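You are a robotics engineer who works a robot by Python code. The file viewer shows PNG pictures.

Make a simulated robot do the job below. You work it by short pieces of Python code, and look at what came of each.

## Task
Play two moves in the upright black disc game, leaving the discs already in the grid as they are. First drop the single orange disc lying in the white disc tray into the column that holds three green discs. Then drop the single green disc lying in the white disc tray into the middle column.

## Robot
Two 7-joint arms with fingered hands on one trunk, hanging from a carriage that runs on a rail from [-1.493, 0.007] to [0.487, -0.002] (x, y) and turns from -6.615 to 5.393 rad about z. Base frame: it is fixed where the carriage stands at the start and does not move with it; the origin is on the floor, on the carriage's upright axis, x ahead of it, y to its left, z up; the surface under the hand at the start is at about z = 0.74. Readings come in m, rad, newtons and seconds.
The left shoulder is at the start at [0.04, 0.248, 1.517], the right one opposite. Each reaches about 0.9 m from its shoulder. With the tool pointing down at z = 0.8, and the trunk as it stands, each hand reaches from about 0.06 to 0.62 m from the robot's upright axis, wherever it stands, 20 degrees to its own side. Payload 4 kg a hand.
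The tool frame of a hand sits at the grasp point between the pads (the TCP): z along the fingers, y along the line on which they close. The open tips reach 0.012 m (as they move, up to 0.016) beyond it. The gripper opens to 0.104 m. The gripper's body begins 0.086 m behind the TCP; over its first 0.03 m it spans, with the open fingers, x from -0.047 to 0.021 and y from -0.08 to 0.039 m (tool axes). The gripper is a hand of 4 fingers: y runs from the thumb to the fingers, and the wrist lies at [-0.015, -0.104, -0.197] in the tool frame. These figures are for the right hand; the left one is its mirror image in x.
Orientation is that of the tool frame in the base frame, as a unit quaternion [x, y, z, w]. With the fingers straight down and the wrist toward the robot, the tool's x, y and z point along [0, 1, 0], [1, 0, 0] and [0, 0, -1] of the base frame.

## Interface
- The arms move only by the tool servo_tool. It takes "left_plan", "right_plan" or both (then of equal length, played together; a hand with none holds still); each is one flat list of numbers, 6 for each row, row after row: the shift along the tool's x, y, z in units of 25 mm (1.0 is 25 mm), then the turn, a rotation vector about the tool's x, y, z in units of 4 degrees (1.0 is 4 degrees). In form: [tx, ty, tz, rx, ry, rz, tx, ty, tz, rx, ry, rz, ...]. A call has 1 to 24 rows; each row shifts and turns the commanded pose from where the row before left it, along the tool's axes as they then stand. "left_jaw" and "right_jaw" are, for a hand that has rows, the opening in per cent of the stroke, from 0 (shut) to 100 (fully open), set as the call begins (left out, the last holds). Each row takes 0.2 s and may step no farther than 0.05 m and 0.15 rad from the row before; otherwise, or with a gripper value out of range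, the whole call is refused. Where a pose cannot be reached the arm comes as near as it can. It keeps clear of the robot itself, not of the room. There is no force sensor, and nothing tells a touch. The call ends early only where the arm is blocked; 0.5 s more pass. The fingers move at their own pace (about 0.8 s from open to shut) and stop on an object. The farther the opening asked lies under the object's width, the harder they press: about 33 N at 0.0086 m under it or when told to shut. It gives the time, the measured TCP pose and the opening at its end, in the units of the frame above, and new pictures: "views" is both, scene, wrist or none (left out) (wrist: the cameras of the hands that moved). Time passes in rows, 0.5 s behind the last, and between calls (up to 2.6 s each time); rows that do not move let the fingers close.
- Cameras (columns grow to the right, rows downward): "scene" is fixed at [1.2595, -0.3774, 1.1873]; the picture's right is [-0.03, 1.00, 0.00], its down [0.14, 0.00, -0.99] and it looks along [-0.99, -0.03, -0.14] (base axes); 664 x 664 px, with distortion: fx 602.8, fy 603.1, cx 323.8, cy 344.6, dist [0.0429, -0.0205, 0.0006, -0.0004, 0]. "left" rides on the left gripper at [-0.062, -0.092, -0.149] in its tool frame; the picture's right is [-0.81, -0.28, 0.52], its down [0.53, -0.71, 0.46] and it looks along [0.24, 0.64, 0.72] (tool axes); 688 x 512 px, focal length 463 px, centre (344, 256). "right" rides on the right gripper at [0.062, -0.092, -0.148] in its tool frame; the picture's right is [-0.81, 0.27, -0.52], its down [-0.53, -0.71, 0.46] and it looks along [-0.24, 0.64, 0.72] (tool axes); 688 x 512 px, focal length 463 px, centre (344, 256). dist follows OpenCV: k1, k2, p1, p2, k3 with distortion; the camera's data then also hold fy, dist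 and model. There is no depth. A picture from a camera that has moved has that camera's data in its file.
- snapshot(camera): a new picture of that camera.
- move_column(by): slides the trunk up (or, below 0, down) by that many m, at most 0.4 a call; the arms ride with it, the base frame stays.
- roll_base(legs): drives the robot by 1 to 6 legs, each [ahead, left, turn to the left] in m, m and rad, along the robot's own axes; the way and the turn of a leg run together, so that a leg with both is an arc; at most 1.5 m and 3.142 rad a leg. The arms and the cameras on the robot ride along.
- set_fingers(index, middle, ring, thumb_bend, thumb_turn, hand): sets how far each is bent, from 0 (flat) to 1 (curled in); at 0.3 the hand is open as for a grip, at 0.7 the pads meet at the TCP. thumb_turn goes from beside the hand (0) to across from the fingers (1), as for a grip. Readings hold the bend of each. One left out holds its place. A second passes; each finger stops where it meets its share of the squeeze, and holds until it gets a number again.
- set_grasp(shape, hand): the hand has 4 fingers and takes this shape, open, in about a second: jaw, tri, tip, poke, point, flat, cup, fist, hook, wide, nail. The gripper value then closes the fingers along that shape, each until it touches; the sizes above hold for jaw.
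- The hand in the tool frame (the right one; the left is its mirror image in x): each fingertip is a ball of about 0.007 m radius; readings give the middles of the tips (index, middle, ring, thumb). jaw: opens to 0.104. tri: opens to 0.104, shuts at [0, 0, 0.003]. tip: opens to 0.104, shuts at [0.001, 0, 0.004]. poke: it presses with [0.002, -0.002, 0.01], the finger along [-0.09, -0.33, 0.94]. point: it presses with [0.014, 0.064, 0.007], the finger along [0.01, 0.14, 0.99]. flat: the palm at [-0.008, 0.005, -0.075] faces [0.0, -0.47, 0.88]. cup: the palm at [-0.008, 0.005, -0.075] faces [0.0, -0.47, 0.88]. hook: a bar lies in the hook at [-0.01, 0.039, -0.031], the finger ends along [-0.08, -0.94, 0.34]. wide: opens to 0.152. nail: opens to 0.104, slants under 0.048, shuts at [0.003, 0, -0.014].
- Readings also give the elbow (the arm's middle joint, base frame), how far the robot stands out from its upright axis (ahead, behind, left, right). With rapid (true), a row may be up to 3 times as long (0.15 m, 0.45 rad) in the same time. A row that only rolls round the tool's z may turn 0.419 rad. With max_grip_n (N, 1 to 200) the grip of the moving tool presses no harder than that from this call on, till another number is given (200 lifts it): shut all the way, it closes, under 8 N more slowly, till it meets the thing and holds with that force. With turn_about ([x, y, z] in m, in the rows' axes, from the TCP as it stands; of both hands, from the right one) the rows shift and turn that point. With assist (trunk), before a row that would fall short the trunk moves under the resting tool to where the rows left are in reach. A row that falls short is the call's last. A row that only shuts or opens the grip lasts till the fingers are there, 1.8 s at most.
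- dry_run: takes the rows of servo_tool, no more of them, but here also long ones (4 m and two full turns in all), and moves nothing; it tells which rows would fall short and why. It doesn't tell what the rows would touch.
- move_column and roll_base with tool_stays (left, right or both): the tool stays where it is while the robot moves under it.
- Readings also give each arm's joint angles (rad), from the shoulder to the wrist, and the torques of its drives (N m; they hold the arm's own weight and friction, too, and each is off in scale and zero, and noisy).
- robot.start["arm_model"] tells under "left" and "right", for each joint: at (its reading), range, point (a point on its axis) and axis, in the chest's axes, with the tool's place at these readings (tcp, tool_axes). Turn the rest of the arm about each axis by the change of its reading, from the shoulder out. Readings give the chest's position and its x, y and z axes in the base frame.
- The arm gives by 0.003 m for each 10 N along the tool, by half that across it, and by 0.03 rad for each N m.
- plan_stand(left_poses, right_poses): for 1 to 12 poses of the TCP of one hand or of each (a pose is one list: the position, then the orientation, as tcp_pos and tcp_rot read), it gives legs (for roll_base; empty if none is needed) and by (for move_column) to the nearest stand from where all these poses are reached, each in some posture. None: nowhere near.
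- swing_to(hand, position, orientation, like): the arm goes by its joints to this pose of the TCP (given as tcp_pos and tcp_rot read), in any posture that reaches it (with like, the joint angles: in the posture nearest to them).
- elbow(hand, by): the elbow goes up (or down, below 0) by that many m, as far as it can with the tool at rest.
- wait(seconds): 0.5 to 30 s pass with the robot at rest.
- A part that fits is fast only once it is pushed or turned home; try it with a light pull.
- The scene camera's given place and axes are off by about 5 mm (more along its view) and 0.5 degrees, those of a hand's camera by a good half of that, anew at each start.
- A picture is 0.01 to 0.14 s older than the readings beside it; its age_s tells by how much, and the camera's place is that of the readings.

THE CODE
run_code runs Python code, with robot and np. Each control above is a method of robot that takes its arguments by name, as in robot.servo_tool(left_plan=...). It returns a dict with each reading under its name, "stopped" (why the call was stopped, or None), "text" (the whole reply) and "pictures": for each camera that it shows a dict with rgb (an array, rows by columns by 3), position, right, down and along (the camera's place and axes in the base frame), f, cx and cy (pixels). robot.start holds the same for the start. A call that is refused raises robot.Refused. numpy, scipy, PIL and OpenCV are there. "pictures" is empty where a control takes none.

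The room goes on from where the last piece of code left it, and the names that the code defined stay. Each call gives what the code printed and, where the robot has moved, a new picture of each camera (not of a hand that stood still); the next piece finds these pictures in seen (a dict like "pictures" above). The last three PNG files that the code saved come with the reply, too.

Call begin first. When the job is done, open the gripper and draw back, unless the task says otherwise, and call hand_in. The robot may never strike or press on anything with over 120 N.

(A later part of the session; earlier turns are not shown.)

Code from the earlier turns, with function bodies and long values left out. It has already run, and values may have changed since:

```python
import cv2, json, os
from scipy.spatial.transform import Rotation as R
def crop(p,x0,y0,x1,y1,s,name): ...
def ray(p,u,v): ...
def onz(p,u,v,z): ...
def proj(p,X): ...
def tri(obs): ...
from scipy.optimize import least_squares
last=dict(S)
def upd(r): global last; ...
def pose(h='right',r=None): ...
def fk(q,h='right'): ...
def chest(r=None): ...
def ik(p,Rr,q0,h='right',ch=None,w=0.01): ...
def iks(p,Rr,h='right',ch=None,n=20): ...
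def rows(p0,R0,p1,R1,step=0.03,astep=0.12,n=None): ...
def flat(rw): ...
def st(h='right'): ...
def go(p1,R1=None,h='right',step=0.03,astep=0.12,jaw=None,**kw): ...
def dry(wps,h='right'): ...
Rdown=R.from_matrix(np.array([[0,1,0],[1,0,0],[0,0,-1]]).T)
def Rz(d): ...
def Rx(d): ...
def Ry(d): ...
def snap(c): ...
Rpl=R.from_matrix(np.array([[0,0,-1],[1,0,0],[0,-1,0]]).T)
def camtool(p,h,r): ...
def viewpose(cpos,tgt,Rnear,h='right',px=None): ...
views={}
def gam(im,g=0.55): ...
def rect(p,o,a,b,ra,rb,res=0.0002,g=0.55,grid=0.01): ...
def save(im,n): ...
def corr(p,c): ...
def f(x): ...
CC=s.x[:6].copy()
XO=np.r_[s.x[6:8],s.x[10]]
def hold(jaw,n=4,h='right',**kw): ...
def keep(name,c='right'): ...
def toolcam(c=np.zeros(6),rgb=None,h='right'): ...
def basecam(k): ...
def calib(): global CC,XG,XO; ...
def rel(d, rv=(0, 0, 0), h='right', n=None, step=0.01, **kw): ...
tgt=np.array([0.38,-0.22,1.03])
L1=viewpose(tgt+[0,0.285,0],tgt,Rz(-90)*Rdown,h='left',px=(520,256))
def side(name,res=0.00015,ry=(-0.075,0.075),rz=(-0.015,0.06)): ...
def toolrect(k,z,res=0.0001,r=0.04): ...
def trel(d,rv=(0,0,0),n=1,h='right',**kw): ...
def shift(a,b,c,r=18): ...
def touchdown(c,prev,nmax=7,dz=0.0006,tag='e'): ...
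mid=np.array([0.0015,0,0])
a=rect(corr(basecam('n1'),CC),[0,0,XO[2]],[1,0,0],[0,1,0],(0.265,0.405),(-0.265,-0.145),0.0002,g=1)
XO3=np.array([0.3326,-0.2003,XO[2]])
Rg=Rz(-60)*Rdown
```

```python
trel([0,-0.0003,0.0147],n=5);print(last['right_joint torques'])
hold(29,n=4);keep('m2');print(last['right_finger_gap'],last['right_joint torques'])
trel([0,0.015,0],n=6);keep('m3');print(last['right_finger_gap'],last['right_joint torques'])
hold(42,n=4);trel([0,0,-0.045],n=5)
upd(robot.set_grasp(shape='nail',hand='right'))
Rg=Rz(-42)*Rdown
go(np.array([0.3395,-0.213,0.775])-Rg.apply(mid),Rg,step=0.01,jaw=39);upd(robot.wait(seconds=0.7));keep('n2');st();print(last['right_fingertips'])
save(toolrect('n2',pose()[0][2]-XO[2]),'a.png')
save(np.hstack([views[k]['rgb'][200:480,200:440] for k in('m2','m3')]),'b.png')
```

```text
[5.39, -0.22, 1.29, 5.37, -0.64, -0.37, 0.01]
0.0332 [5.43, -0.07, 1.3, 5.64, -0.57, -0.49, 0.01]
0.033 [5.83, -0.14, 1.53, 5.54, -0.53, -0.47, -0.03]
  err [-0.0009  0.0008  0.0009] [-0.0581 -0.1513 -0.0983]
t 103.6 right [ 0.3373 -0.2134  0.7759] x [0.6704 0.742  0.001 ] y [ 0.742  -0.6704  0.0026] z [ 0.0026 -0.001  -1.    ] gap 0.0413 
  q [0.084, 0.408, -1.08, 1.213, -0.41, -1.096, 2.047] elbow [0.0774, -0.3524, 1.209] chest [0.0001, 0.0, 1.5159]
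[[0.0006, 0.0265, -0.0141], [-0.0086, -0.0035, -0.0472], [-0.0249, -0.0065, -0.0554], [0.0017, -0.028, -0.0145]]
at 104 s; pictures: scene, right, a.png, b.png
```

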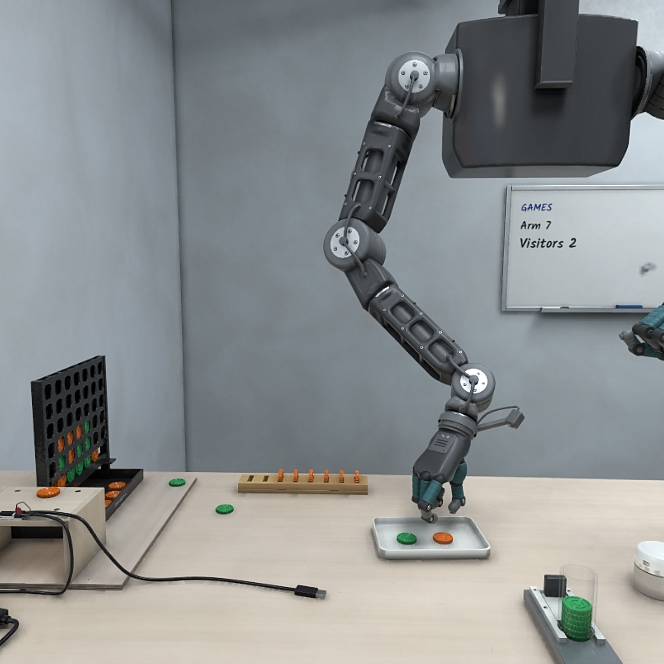

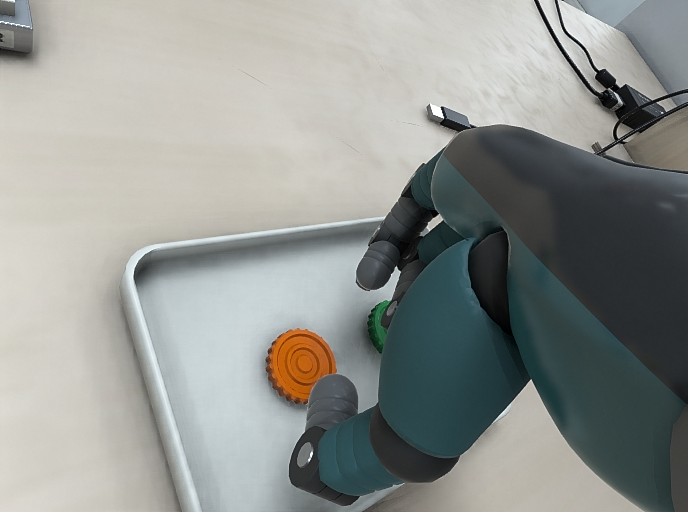

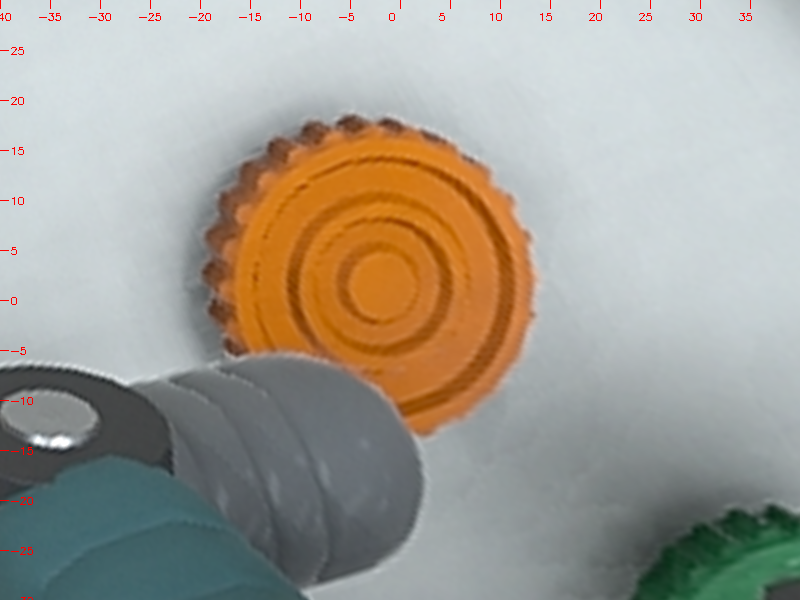

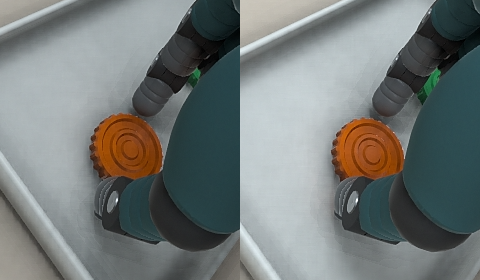

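```python
trel([0,-0.001,0.022],n=4);upd(robot.wait(seconds=0.5));keep('n3')
a=toolrect('n3',0.0026)
trel([0,0,0.012],n=4);upd(robot.wait(seconds=0.5));prev=keep('n4');print(last['right_tcp_pos'],last['right_joint torques'])
save(np.vstack([a,toolrect('n4',-0.0094)]),'a.png')
```

```text
[0.3368, -0.2141, 0.7413] [5.43, 1.24, 1.98, 5.42, -0.5, -0.4, -0.06]
at 107 s; pictures: scene, right, a.png
```

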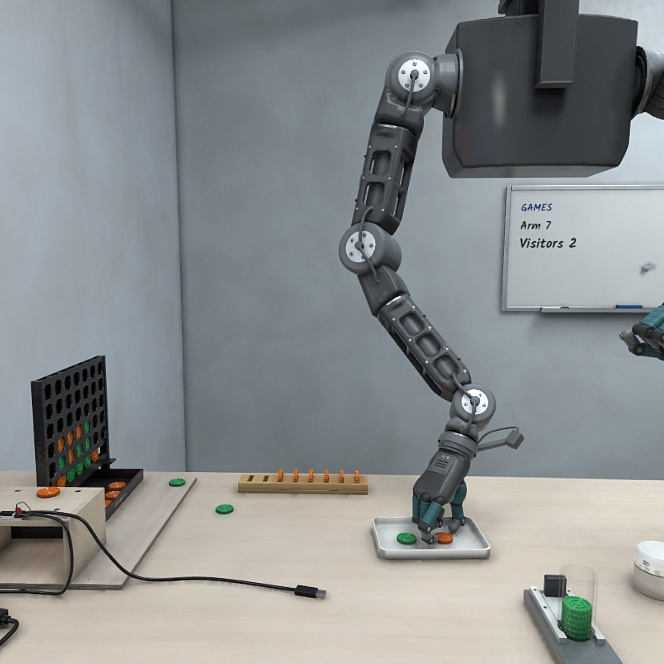

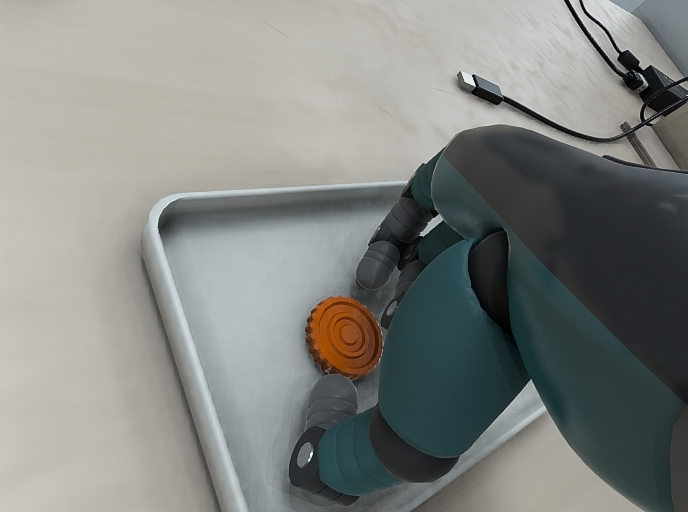

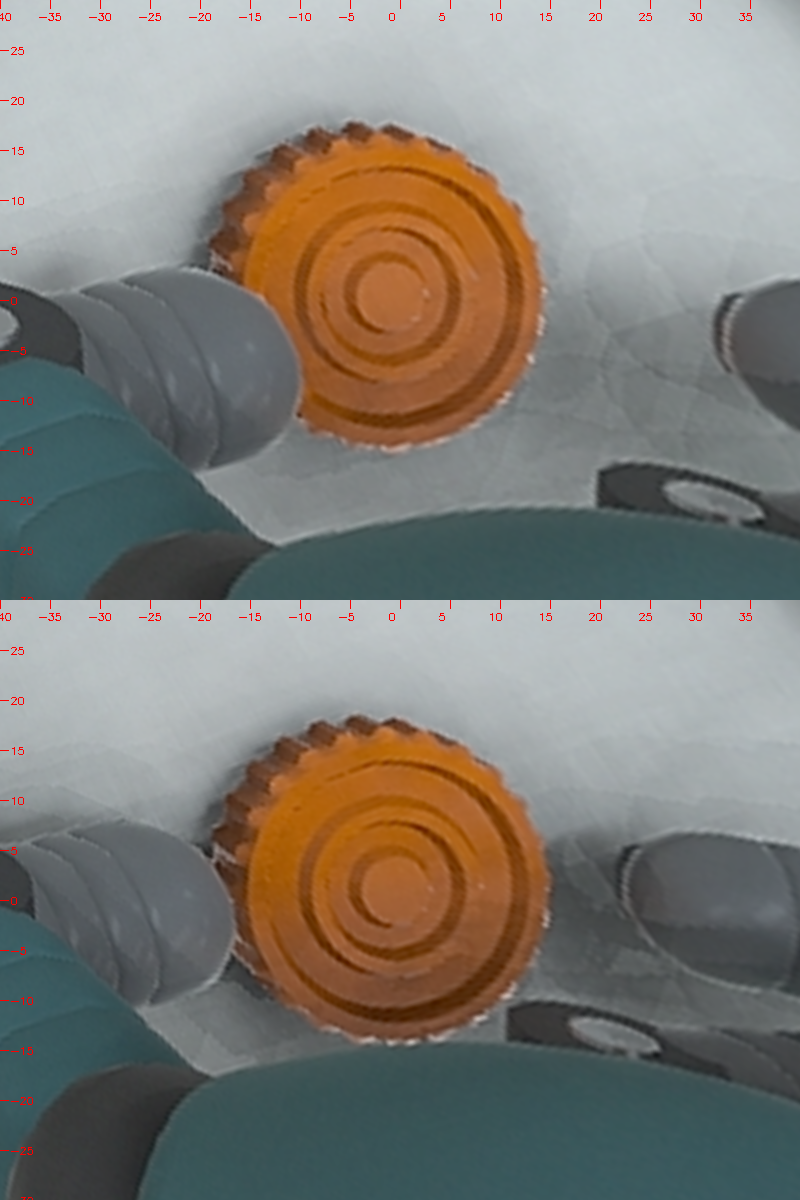

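```python
def touchdown(c,prev,nmax=7,dz=0.001,tag='e'):
    p0=prev
    for i in range(nmax):
        trel([0,0,dz]);upd(robot.wait(seconds=0.5));v=keep(tag+str(i))
        d=shift(prev['rgb'],v['rgb'],c);c=c+d;prev=v
        fi=shift(p0['rgb'],v['rgb'],(375,268),12);ft=shift(p0['rgb'],v['rgb'],(308,452),12)
        print(i,d,'idx',fi,'th',ft,last['right_tcp_pos'],last['right_joint torques'])
        if d[0]<0.6*1350*dz or np.linalg.norm(fi)>0.4 or np.linalg.norm(ft)>0.4:break
    return c,prev
c=proj(toolcam(CC),[0.0012,-0.0005,-0.0094])[0]
c,prev=touchdown(c,prev,nmax=5)
```

```text
0 [ 1.5002 -0.7996] idx [ 0.0482 -0.0163] th [-0.0129 -0.0002] [0.3379, -0.2135, 0.7397] [5.11, 1.32, 1.89, 5.1, -0.55, -0.47, -0.06]
1 [ 1.5576 -0.817 ] idx [ 0.0409 -0.096 ] th [-0.0017 -0.0044] [0.337, -0.2124, 0.7396] [5.35, 1.55, 2.0, 4.91, -0.51, -0.45, -0.02]
2 [ 1.7565 -0.8149] idx [ 0.0342 -0.1988] th [-0.0285 -0.0045] [0.3375, -0.2128, 0.7381] [5.39, 1.33, 1.69, 5.02, -0.56, -0.42, -0.03]
3 [ 0.6404 -0.3269] idx [ 0.0155 -0.2337] th [ 0.361  -0.9163] [0.3376, -0.213, 0.7375] [4.9, 1.04, 2.07, 4.92, -0.5, -0.45, 0.0]
at 111 s; pictures: scene, right
```

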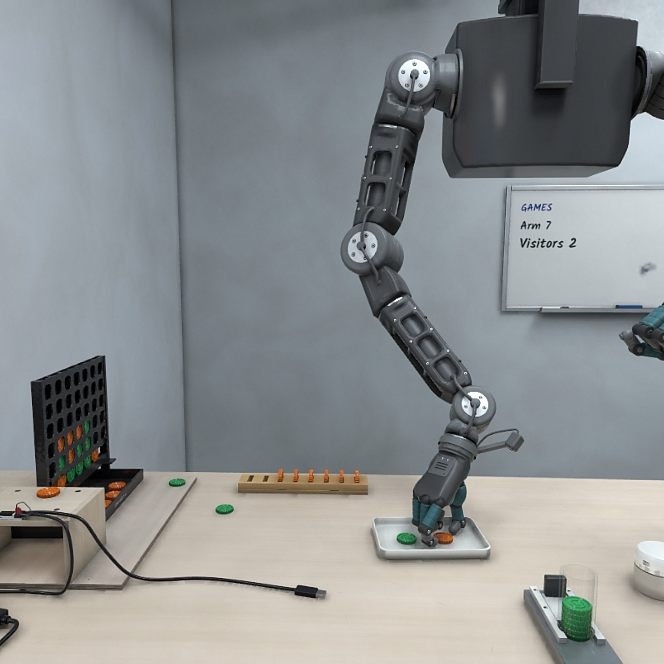

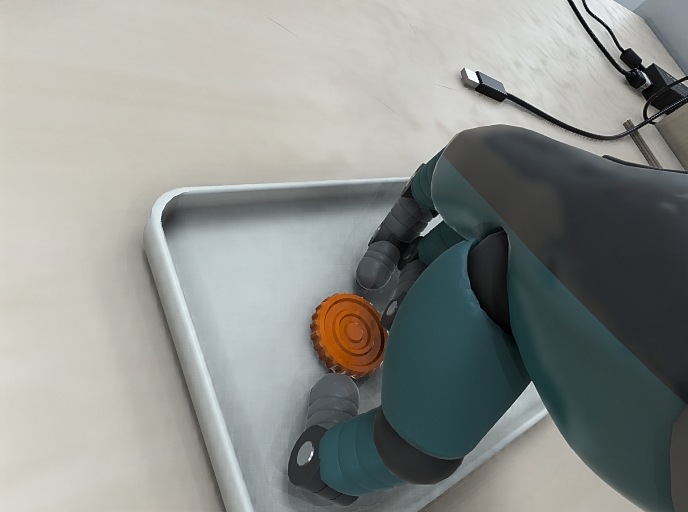

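```python
c,prev=touchdown(c,prev,nmax=1,tag='f')
hold(0,n=1,max_grip_n=5);upd(robot.wait(seconds=0.5));v=keep('c1');print(last['right_finger_gap'],last['right_fingertips'],last['right_joint torques'])
trel([0,0,-0.012],n=4);upd(robot.wait(seconds=0.7));v=keep('c2');print(last['right_finger_gap'],last['right_fingertips'],last['right_joint torques'])
upd(robot.wait(seconds=3));v=keep('c3');print(last['right_finger_gap'],last['right_fingertips'])
save(np.hstack([toolrect(k,-0.013,res=0.00015) for k in('c1','c2','c3')]),'a.png')
crop(snap('scene'),405,490,485,560,10,'b.png')
```

```text
0 [0.4054 0.2247] idx [-0.1275 -0.1451] th [-2.4328  0.1783] [0.3386, -0.2136, 0.7369] [4.78, 0.89, 1.48, 4.51, -0.41, -0.34, -0.03]
0.028 [[0.0014, 0.0201, -0.0135], [-0.0088, -0.0045, -0.0492], [-0.0248, -0.007, -0.058], [0.0019, -0.0229, -0.0148]] [4.04, 1.59, 1.72, 4.54, -0.38, -0.44, -0.09]
0.026 [[0.0014, 0.0198, -0.0129], [-0.0088, -0.0032, -0.0572], [-0.0254, -0.0056, -0.0635], [0.0019, -0.0221, -0.0156]] [5.27, 1.19, 1.89, 5.13, -0.58, -0.42, 0.0]
0.026 [[0.0014, 0.0198, -0.0129], [-0.0088, -0.0032, -0.0572], [-0.0254, -0.0056, -0.0635], [0.0019, -0.0221, -0.0156]]
at 118 s; pictures: scene, right, a.png, b.png
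```

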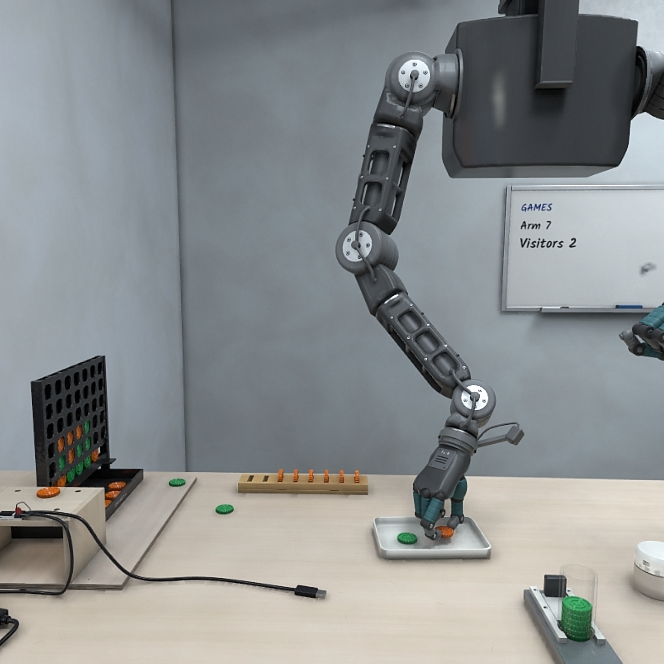

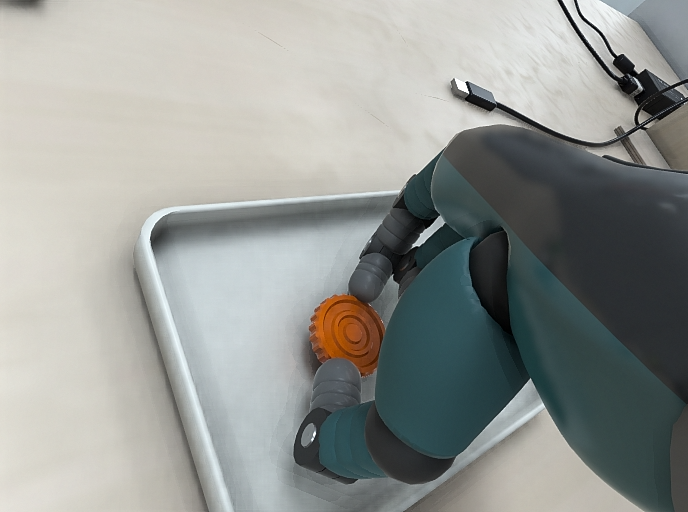

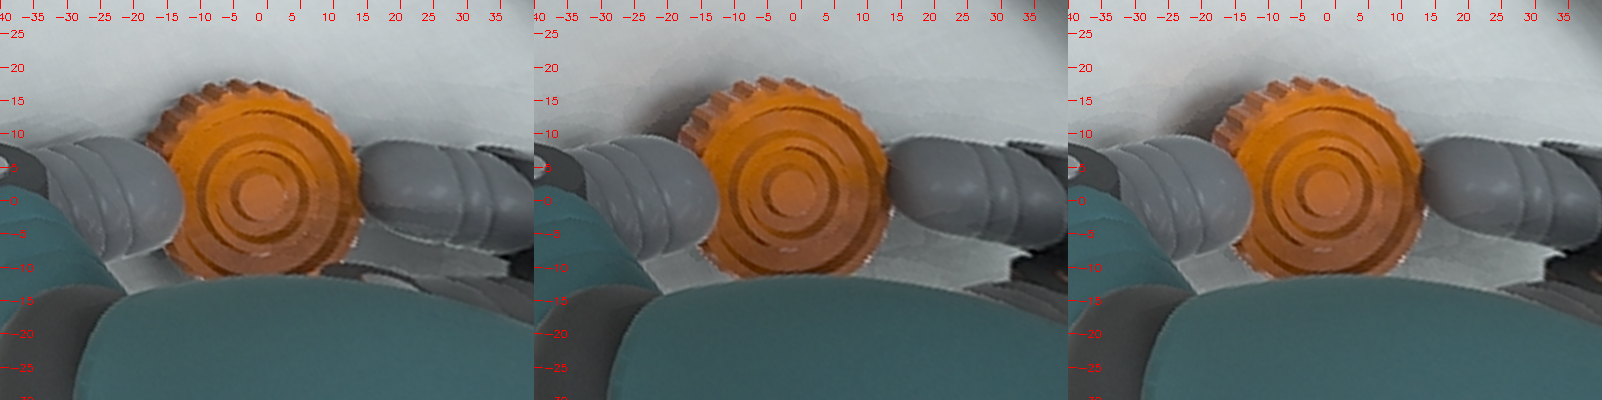

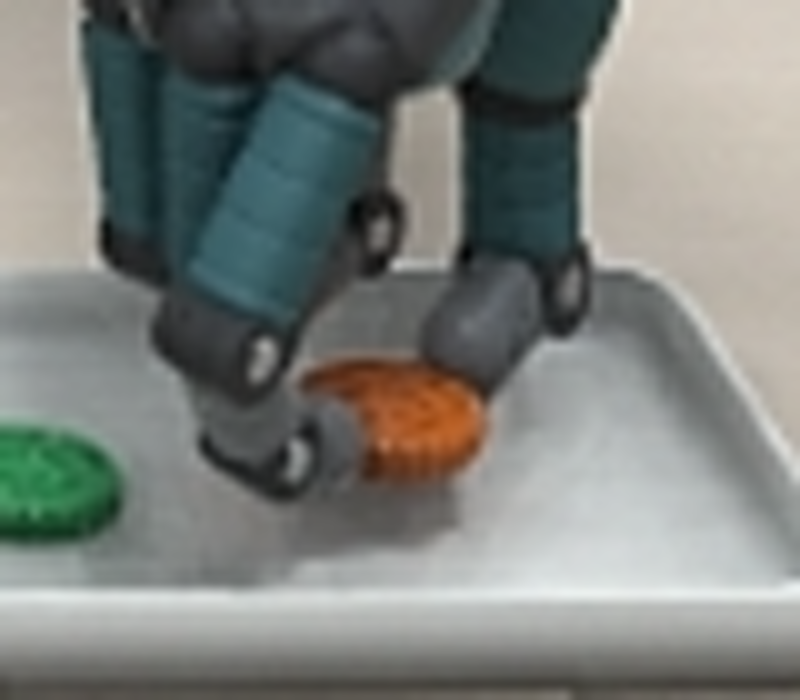

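```python
rel([0,0,0.05],step=0.008)
go([0.35,-0.22,0.92],Rg,step=0.02)
go(tgt+[0,0,-0.010],Rdown,step=0.02,astep=0.08)
go(*L1,h='left');upd(robot.wait(seconds=0.7));st();print(last['right_fingertips'])
a=side('so1',res=0.00008,ry=(-0.045,0.045),rz=(0.0,0.035));keep('ro1')
save(a,'a.png')
```

```text
err [-0.0007  0.0008 -0.0011] [-0.1047 -0.0466 -0.0983]
  err [0.     0.0018 0.0002] [0.2431 0.2431 0.1621]
  err [-0.0004  0.     -0.0012] [-0.0945 -0.0806  0.0967]
t 126.4 right [ 0.3801 -0.2182  1.0199] x [-0.0028  1.      0.0042] y [ 1.      0.0028 -0.0042] z [-0.0042  0.0042 -1.    ] gap 0.0255 
  q [0.19, 1.028, -1.035, 2.133, 0.021, -1.042, 1.293] elbow [0.0897, -0.5131, 1.3348] chest [0.0001, 0.0, 1.5163]
[[0.0031, 0.0184, -0.0133], [-0.0088, -0.0032, -0.0572], [-0.0254, -0.0056, -0.0635], [0.0009, -0.0225, -0.0142]]
at 126 s; pictures: scene, right, left, a.png
```

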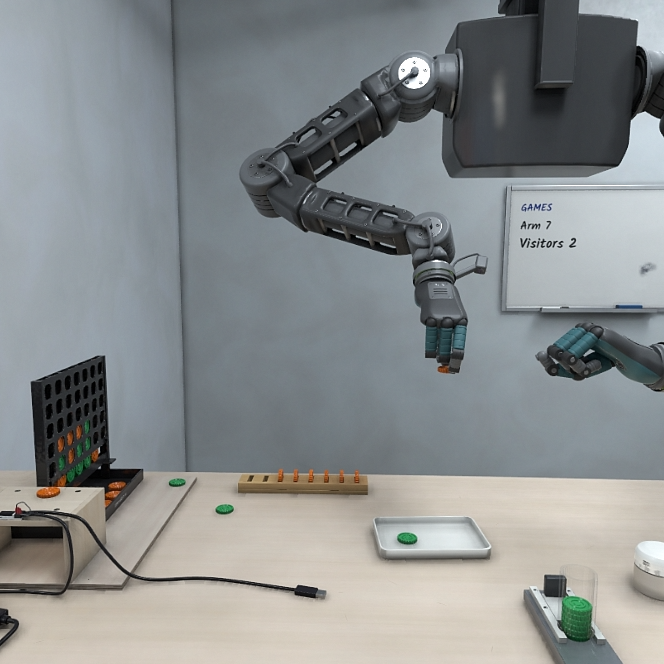

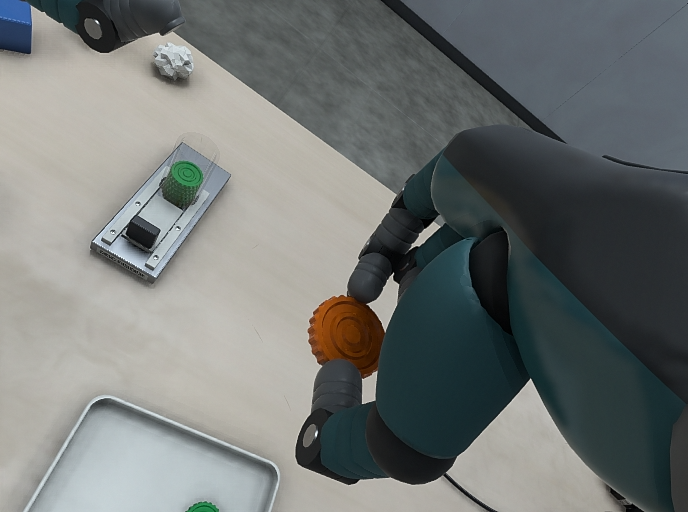

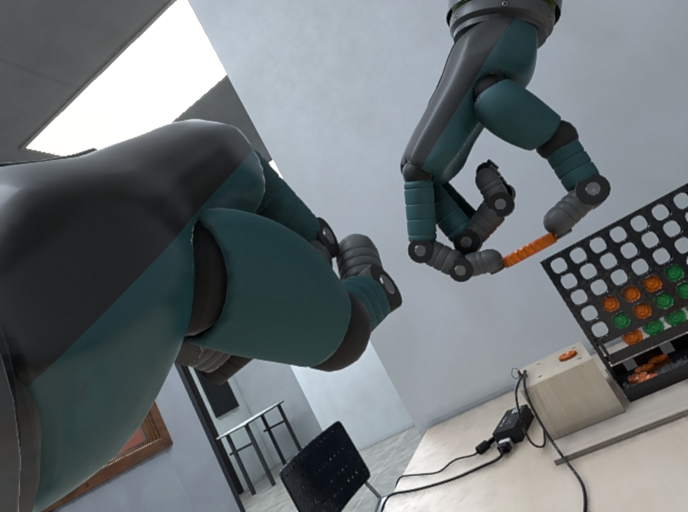

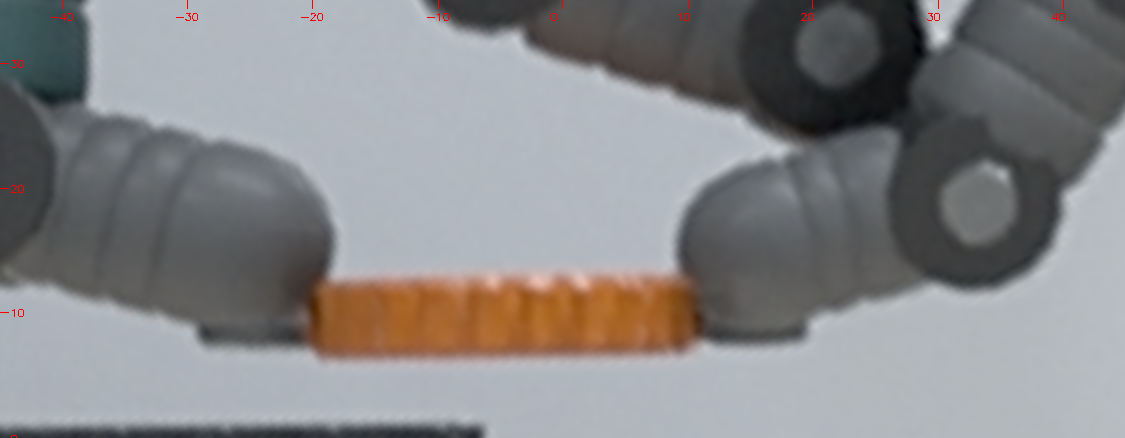

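```python
go(L1[0]+[0.02,0.10,0.03],L1[1],h='left')
G={k:corr(basecam(k),CC) for k in('g1','g2','g3')}
ims=[rect(G[k],[0,0,1.003],[1,0,0],[0,1,0],(0.085,0.375),(-0.865,-0.82),0.0002) for k in('g1','g2','g3')]
save(np.vstack(ims),'a.png')
yaw=np.radians(1.0);ex=np.array([np.cos(yaw),np.sin(yaw),0])
save(rect(G['g1'],np.array([0.228,-0.8385,0]),ex,[0,0,1],(-0.145,0.145),(0.78,1.02),0.00025),'b.png')
```

```text
err [ 0.0009  0.0003 -0.0009] [-0.2509 -0.0846  0.1007]
at 128 s; pictures: scene, left, a.png, b.png
```

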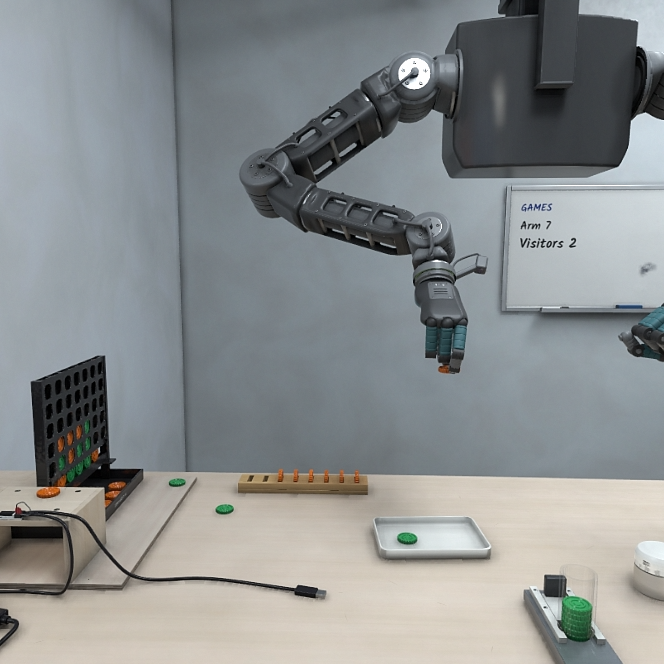

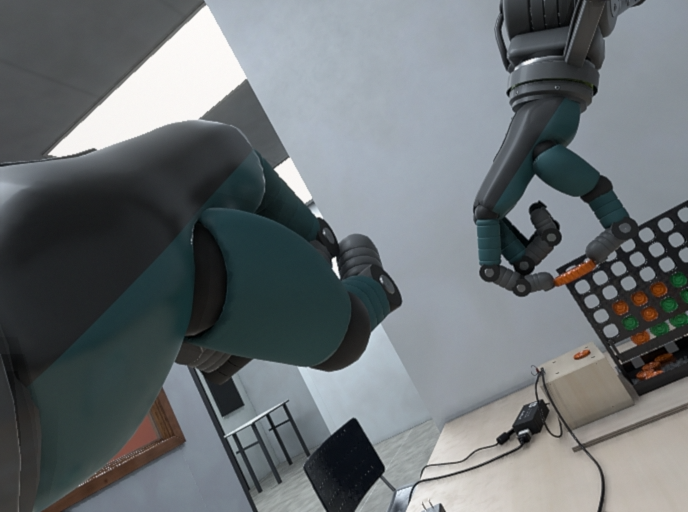

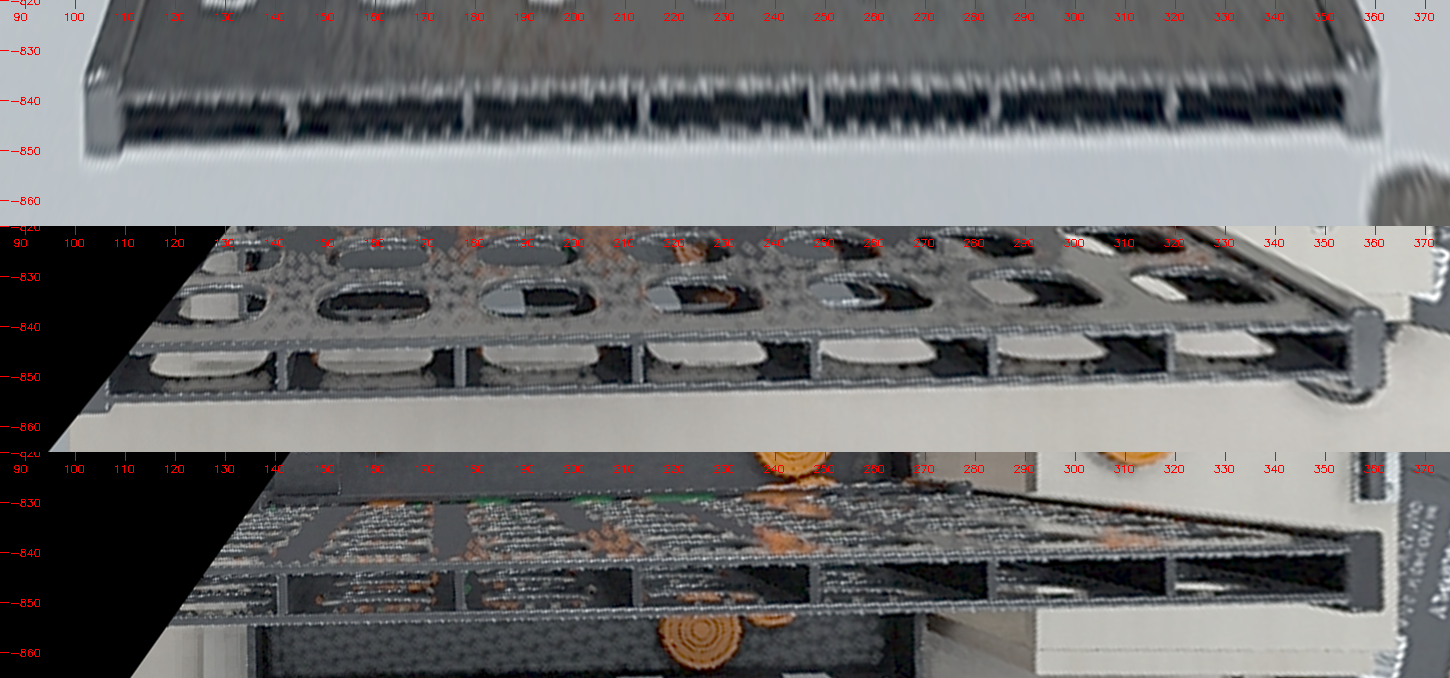

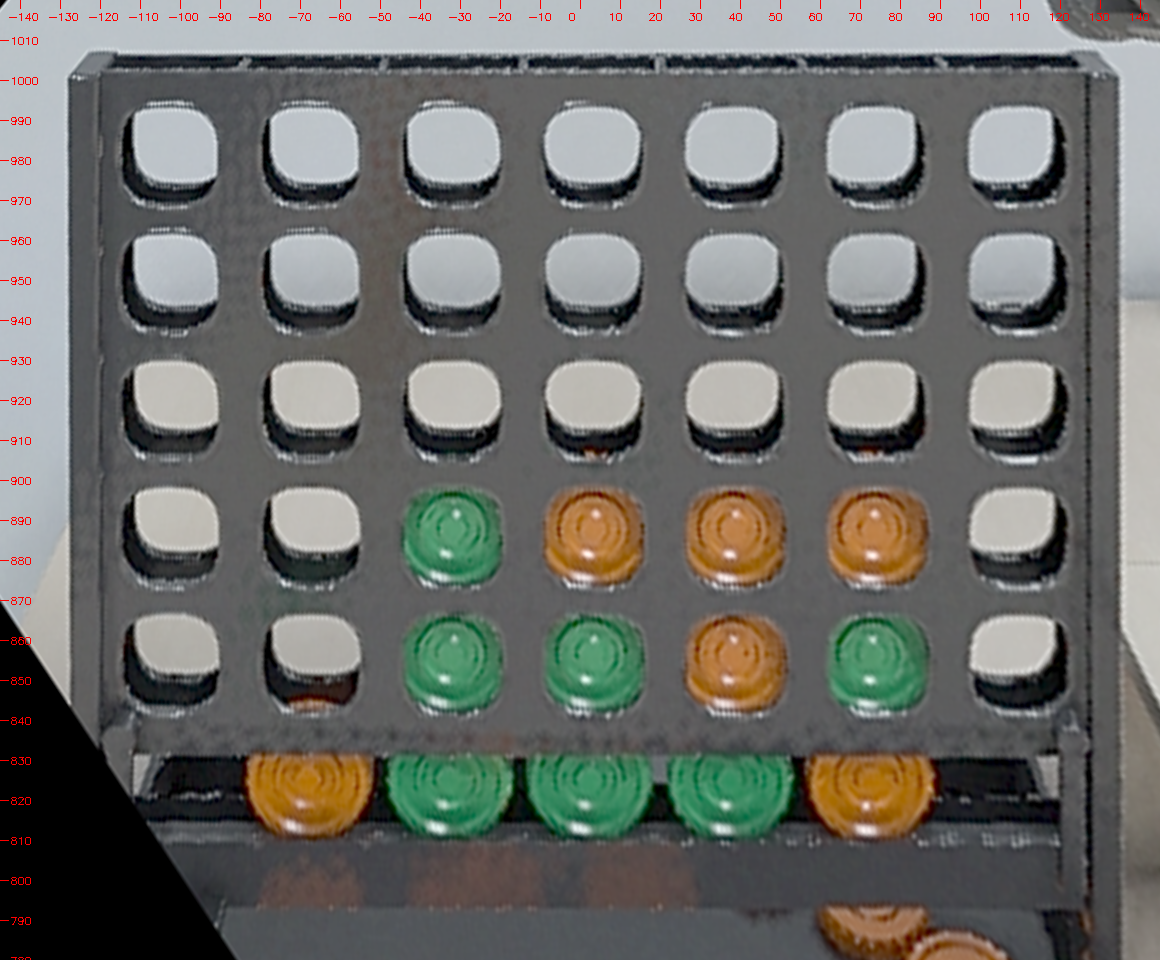

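```python
Dt=np.array([0.0015,-0.0012,-0.0085])
slot5=np.array([0.1955,-0.8473,1.001])
def placepose(c,Rr=Rpl):return np.array(c)-Rr.apply(Dt),Rr
W1=([0.30,-0.50,1.05],Rx(-45)*Rdown)
W2=placepose(slot5+[0,0.07,0.035])
print((Rx(-90)*Rdown).as_matrix().T)
print(dry([W1,W2,placepose(slot5+[0,0,0.035]),placepose(slot5+[0,0,0.01])]))
go(*W1,step=0.02,astep=0.07);print(last['right_finger_gap'])
go(*W2,step=0.02,astep=0.07);upd(robot.wait(seconds=0.7));st();keep('p1')
```

```text
[[ 0.  0. -1.]
 [ 1.  0.  0.]
 [ 0. -1. -0.]]
every row is in reach
right fingertips at the last pose, as now bent (base frame): [[0.218, -0.843, 1.01], [0.195, -0.8, 1.022], [0.192, -0.793, 1.038], [0.176, -0.842, 1.011]]
  err [ 0.0015 -0.0011  0.0004] [-0.1525 -0.0128  0.1807]
0.0259
  err [-0.0018  0.0014  0.0001] [ 0.     -0.1146 -0.3438]
t 135.3 right [ 0.1949 -0.7844  1.0379] x [ 0.004  0.002 -1.   ] y [ 1.    -0.006  0.004] z [-0.006 -1.    -0.002] gap 0.0259 
  q [-0.093, 1.293, -1.307, 1.293, -0.705, -1.468, 1.449] elbow [0.0377, -0.5529, 1.4024] chest [0.0, -0.0001, 1.517]
at 135 s; pictures: scene, right
```

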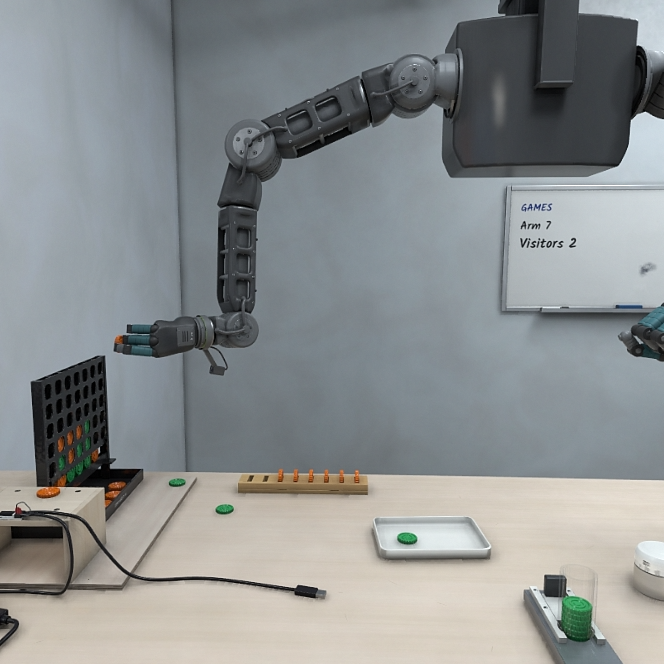

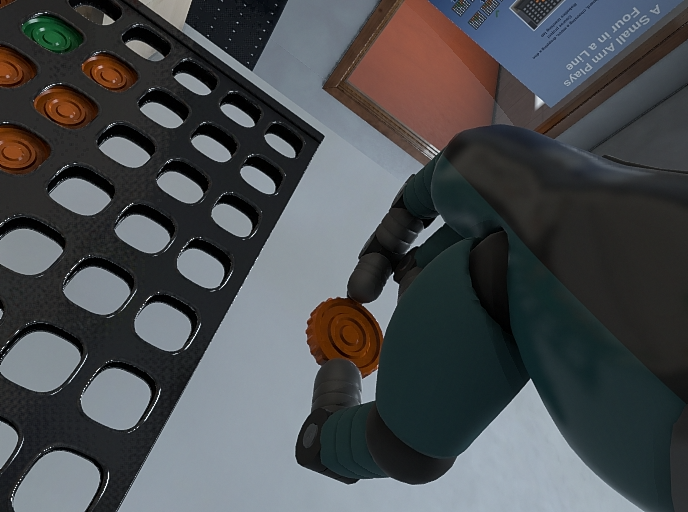

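```python
from scipy.ndimage import map_coordinates
for k,c_,Rr in [('p2',slot5+[-0.03,0.12,0.0],Rpl),('p3',slot5+[0.03,0.05,0.04],Rz(-12)*Rpl),('p4',slot5+[0,0.03,0.035],Rpl),('p5',slot5+[0,0.0,0.035],Rpl)]:
    go(*placepose(c_,Rr),step=0.015,astep=0.06);upd(robot.wait(seconds=0.8));keep(k)
keep('sp5','scene');st()
save(np.vstack([np.hstack([views[k]['rgb'] for k in ks]) for ks in(('p2','p3'),('p4','p5'))]),'a.png')
```

```text
err [-0.0019 -0.0007 -0.001 ] [0.     0.3438 0.1146]
  err [ 0.0016 -0.001   0.0016] [-0.2279  0.0239  0.1799]
  err [-0.0016 -0.0001 -0.0008] [ 0.2292  0.1146 -0.3438]
  err [0.0002 0.0008 0.0008] [ 0.2292 -0.4584  0.    ]
t 143.8 right [ 0.1967 -0.8547  1.0384] x [ 0.008  0.004 -1.   ] y [ 1.    -0.     0.008] z [ 0.    -1.    -0.004] gap 0.026 
  q [-0.091, 1.239, -1.267, 1.016, -0.768, -1.279, 1.587] elbow [0.0396, -0.5468, 1.381] chest [0.0, -0.0001, 1.517]
at 144 s; pictures: scene, right, a.png
```

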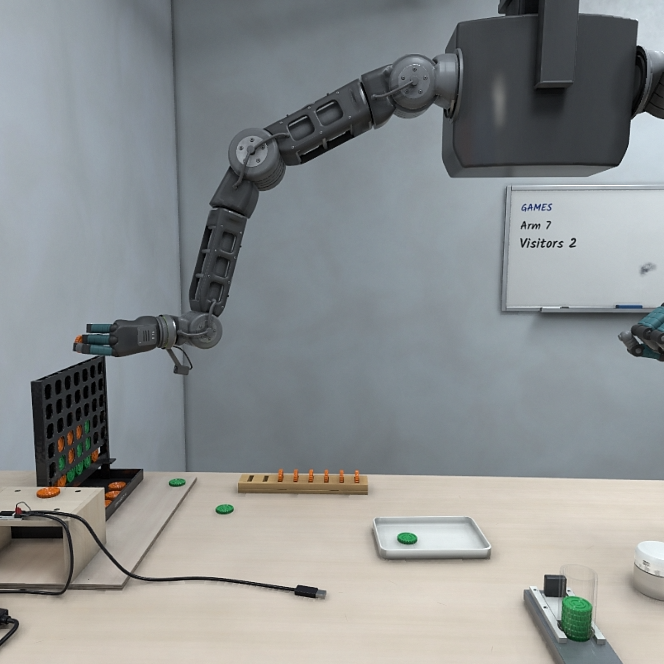

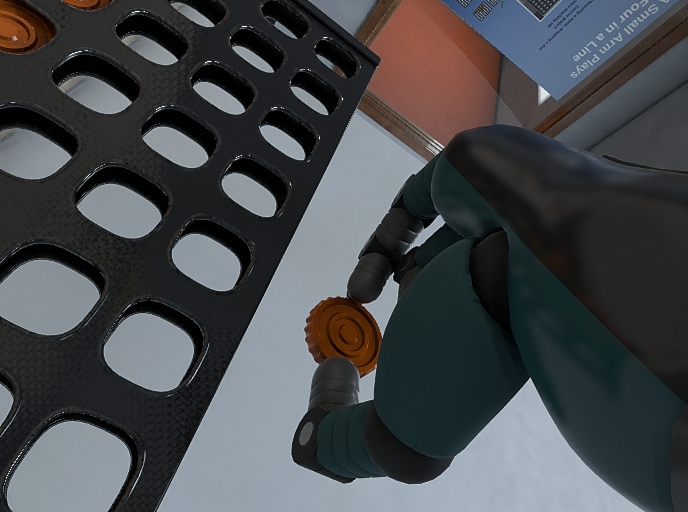

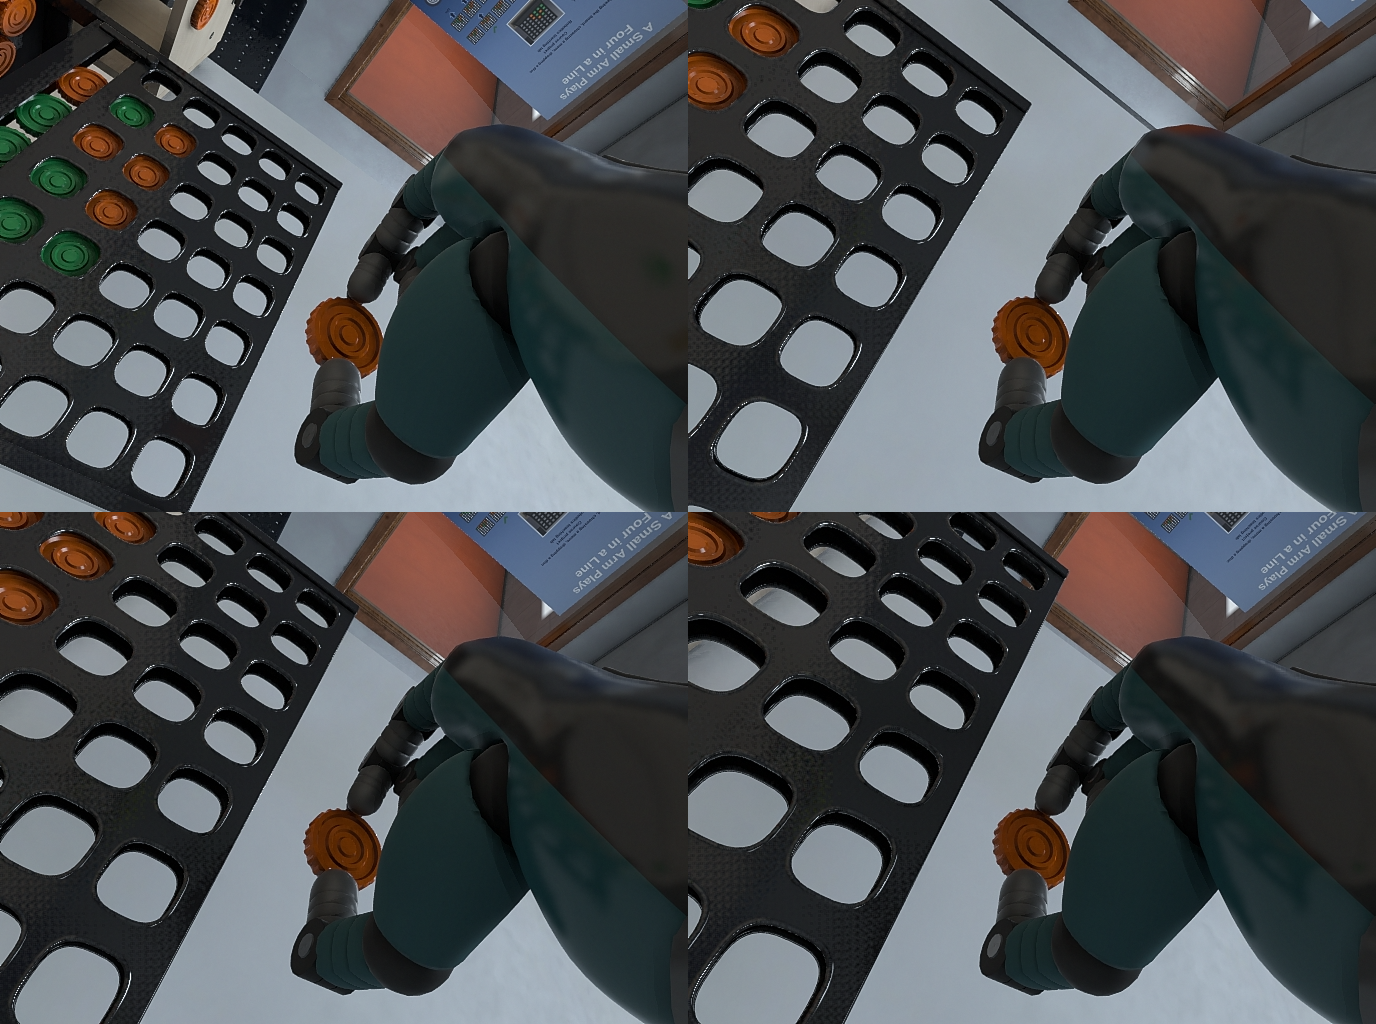

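```python
# grid frame: origin top centre of the middle slot, x along the grid, y toward the hand, z up
gp=dict(o=np.array([0.231,-0.8467,1.001]),rv=np.array([0,0,np.radians(1.0)]),px=0.0357,pz=0.0320,z0=-0.0205,a=0.0123,b=0.0123,n=2.7,t=0.0052,T=0.0059)
def ingrid(p,g):
    Rg_=R.from_rotvec(g['rv']).as_matrix();q=dict(p)
    q['position']=Rg_.T@(p['position']-g['o'])
    for k in('right','down','along'):q[k]=Rg_.T@p[k]
    return q
def rays(p,uv):
    return p['along']+((uv[:,0:1]-p['cx'])/p['f'])*p['right']+((uv[:,1:2]-p['cy'])/p['f'])*p['down']
def holesd(p,uv,ij,g):
    d=rays(p,uv);o=p['position'];out=[]
    for y in(g['t'],-g['t']):
        s=(y-o[1])/d[:,1];X=o+d*s[:,None]
        u=(X[:,0]-ij[:,0]*g['px'])/g['a'];w=(X[:,2]-(g['z0']-ij[:,1]*g['pz']))/g['b']
        r=(np.abs(u)**g['n']+np.abs(w)**g['n'])**(1/g['n'])
        out.append((r-1)*g['a']*p['f']/s)
    return np.maximum(*out)
def topsd(p,uv,g):
    d=rays(p,uv);o=p['position'];y=g['T'] if o[2]<0 else -g['T']
    s=(y-o[1])/d[:,1];return (o[2]+d[:,2]*s)*p['f']/s
def edges(p,g,sr=4):
    im=p['rgb'].astype(float).mean(2);im=cv2.GaussianBlur(im,(0,0),0.6);UV=[];IJ=[];TP=[]
    ss=np.arange(-sr-3,sr+3.01,0.25)
    def find(c,nv):
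        P=c+ss[:,None]*nv
        if P[:,0].min()<2 or P[:,1].min()<2 or P[:,1].max()>509 or P[:,0].max()>440:return None
        val=map_coordinates(im,[P[:,1],P[:,0]],order=1)
        hi=np.median(val[:8]);lo=np.percentile(val[len(val)//2:],25)
        if hi<105 or lo>75 or np.ptp(val[:6])>25:return None
        th=(hi+lo)/2;i=np.argmax(val<th)
        if i<8:return None
        return c+nv*(ss[i-1]+0.25*(val[i-1]-th)/(val[i-1]-val[i]))
    for i in range(-3,4):
        for j in range(3 if abs(i)<3 else 5):
            c=proj(p,[i*g['px'],0,g['z0']-j*g['pz']])[0]
            if not(-30<c[0]<420 and -30<c[1]<540):continue
            an=np.linspace(0,2*np.pi,32,endpoint=False);D=np.c_[np.cos(an),np.sin(an)];lo=np.zeros(32);hi=np.full(32,80.);ij=np.tile([i,j],(32,1))
            for _ in range(14):
                m=(lo+hi)/2;s=holesd(p,c+D*m[:,None],ij,g);lo=np.where(s<0,m,lo);hi=np.where(s<0,hi,m)
            for k in range(32):
                if lo[k]<sr+3:continue
                e=find(c+D[k]*lo[k],D[k])
                if e is not None:UV.append(e);IJ.append([i,j])
    y=g['T'] if p['position'][2]<0 else -g['T']
    for x in np.arange(-0.115,0.115,0.003):
        a,b,c2=proj(p,[[x,y,0],[x+.001,y,0],[x,y,-.001]]);t=(b-a)/np.linalg.norm(b-a);nv=np.array([t[1],-t[0]]);nv*=np.sign(nv@(c2-a))
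        e=find(a,nv)
        if e is not None:TP.append(e)
    return np.array(UV),np.array(IJ),np.array(TP).reshape(-1,2)
def fitview(k,g,p=None,srs=(7,4,3)):
    p=p or ingrid(corr(basecam(k),CC),g)
    for sr in srs:
        UV,IJ,TP=edges(p,g,sr)
        f=lambda d:np.r_[holesd(corr(p,d),UV,IJ,g),topsd(corr(p,d),TP,g)]
        s=least_squares(f,np.zeros(6),x_scale=0.001,loss='soft_l1',f_scale=0.5);p=corr(p,s.x)
    return p,(UV,IJ,TP),np.median(np.abs(s.fun))
ks=['g1','p1','p2','p3','p4','p5'];F={}
for k in ks:
    F[k]=fitview(k,gp);print(k,len(F[k][1][0]),len(F[k][1][2]),F[k][2],F[k][0]['position']-ingrid(corr(basecam(k),CC),gp)['position'])
ims=[]
for k in('p2','p5'):
    im=views[k]['rgb'].copy()[:,:440];im=cv2.resize(im,None,fx=1.7,fy=1.7)
    for u in np.vstack([F[k][1][0],F[k][1][2]]):cv2.circle(im,(int((u[0]+.5)*1.7),int((u[1]+.5)*1.7)),1,(255,0,0),-1)
    ims.append(im)
save(np.hstack(ims),'a.png')
```

```text
g1 800 77 0.16534641663281485 [0.0025 0.0006 0.0001]
p1 587 73 0.3550584683952861 [ 0.0006 -0.0017  0.0001]
p2 719 77 0.29069876738124845 [ 0.0013 -0.0006  0.0005]
p3 495 66 0.34142202494226215 [ 0.0009 -0.0012 -0.0004]
p4 534 74 0.5140657373271598 [ 0.0017 -0.0009  0.0007]
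p5 458 63 0.6043068534441137 [ 0.0014 -0.0016  0.0002]
at 144 s; pictures: a.png
```

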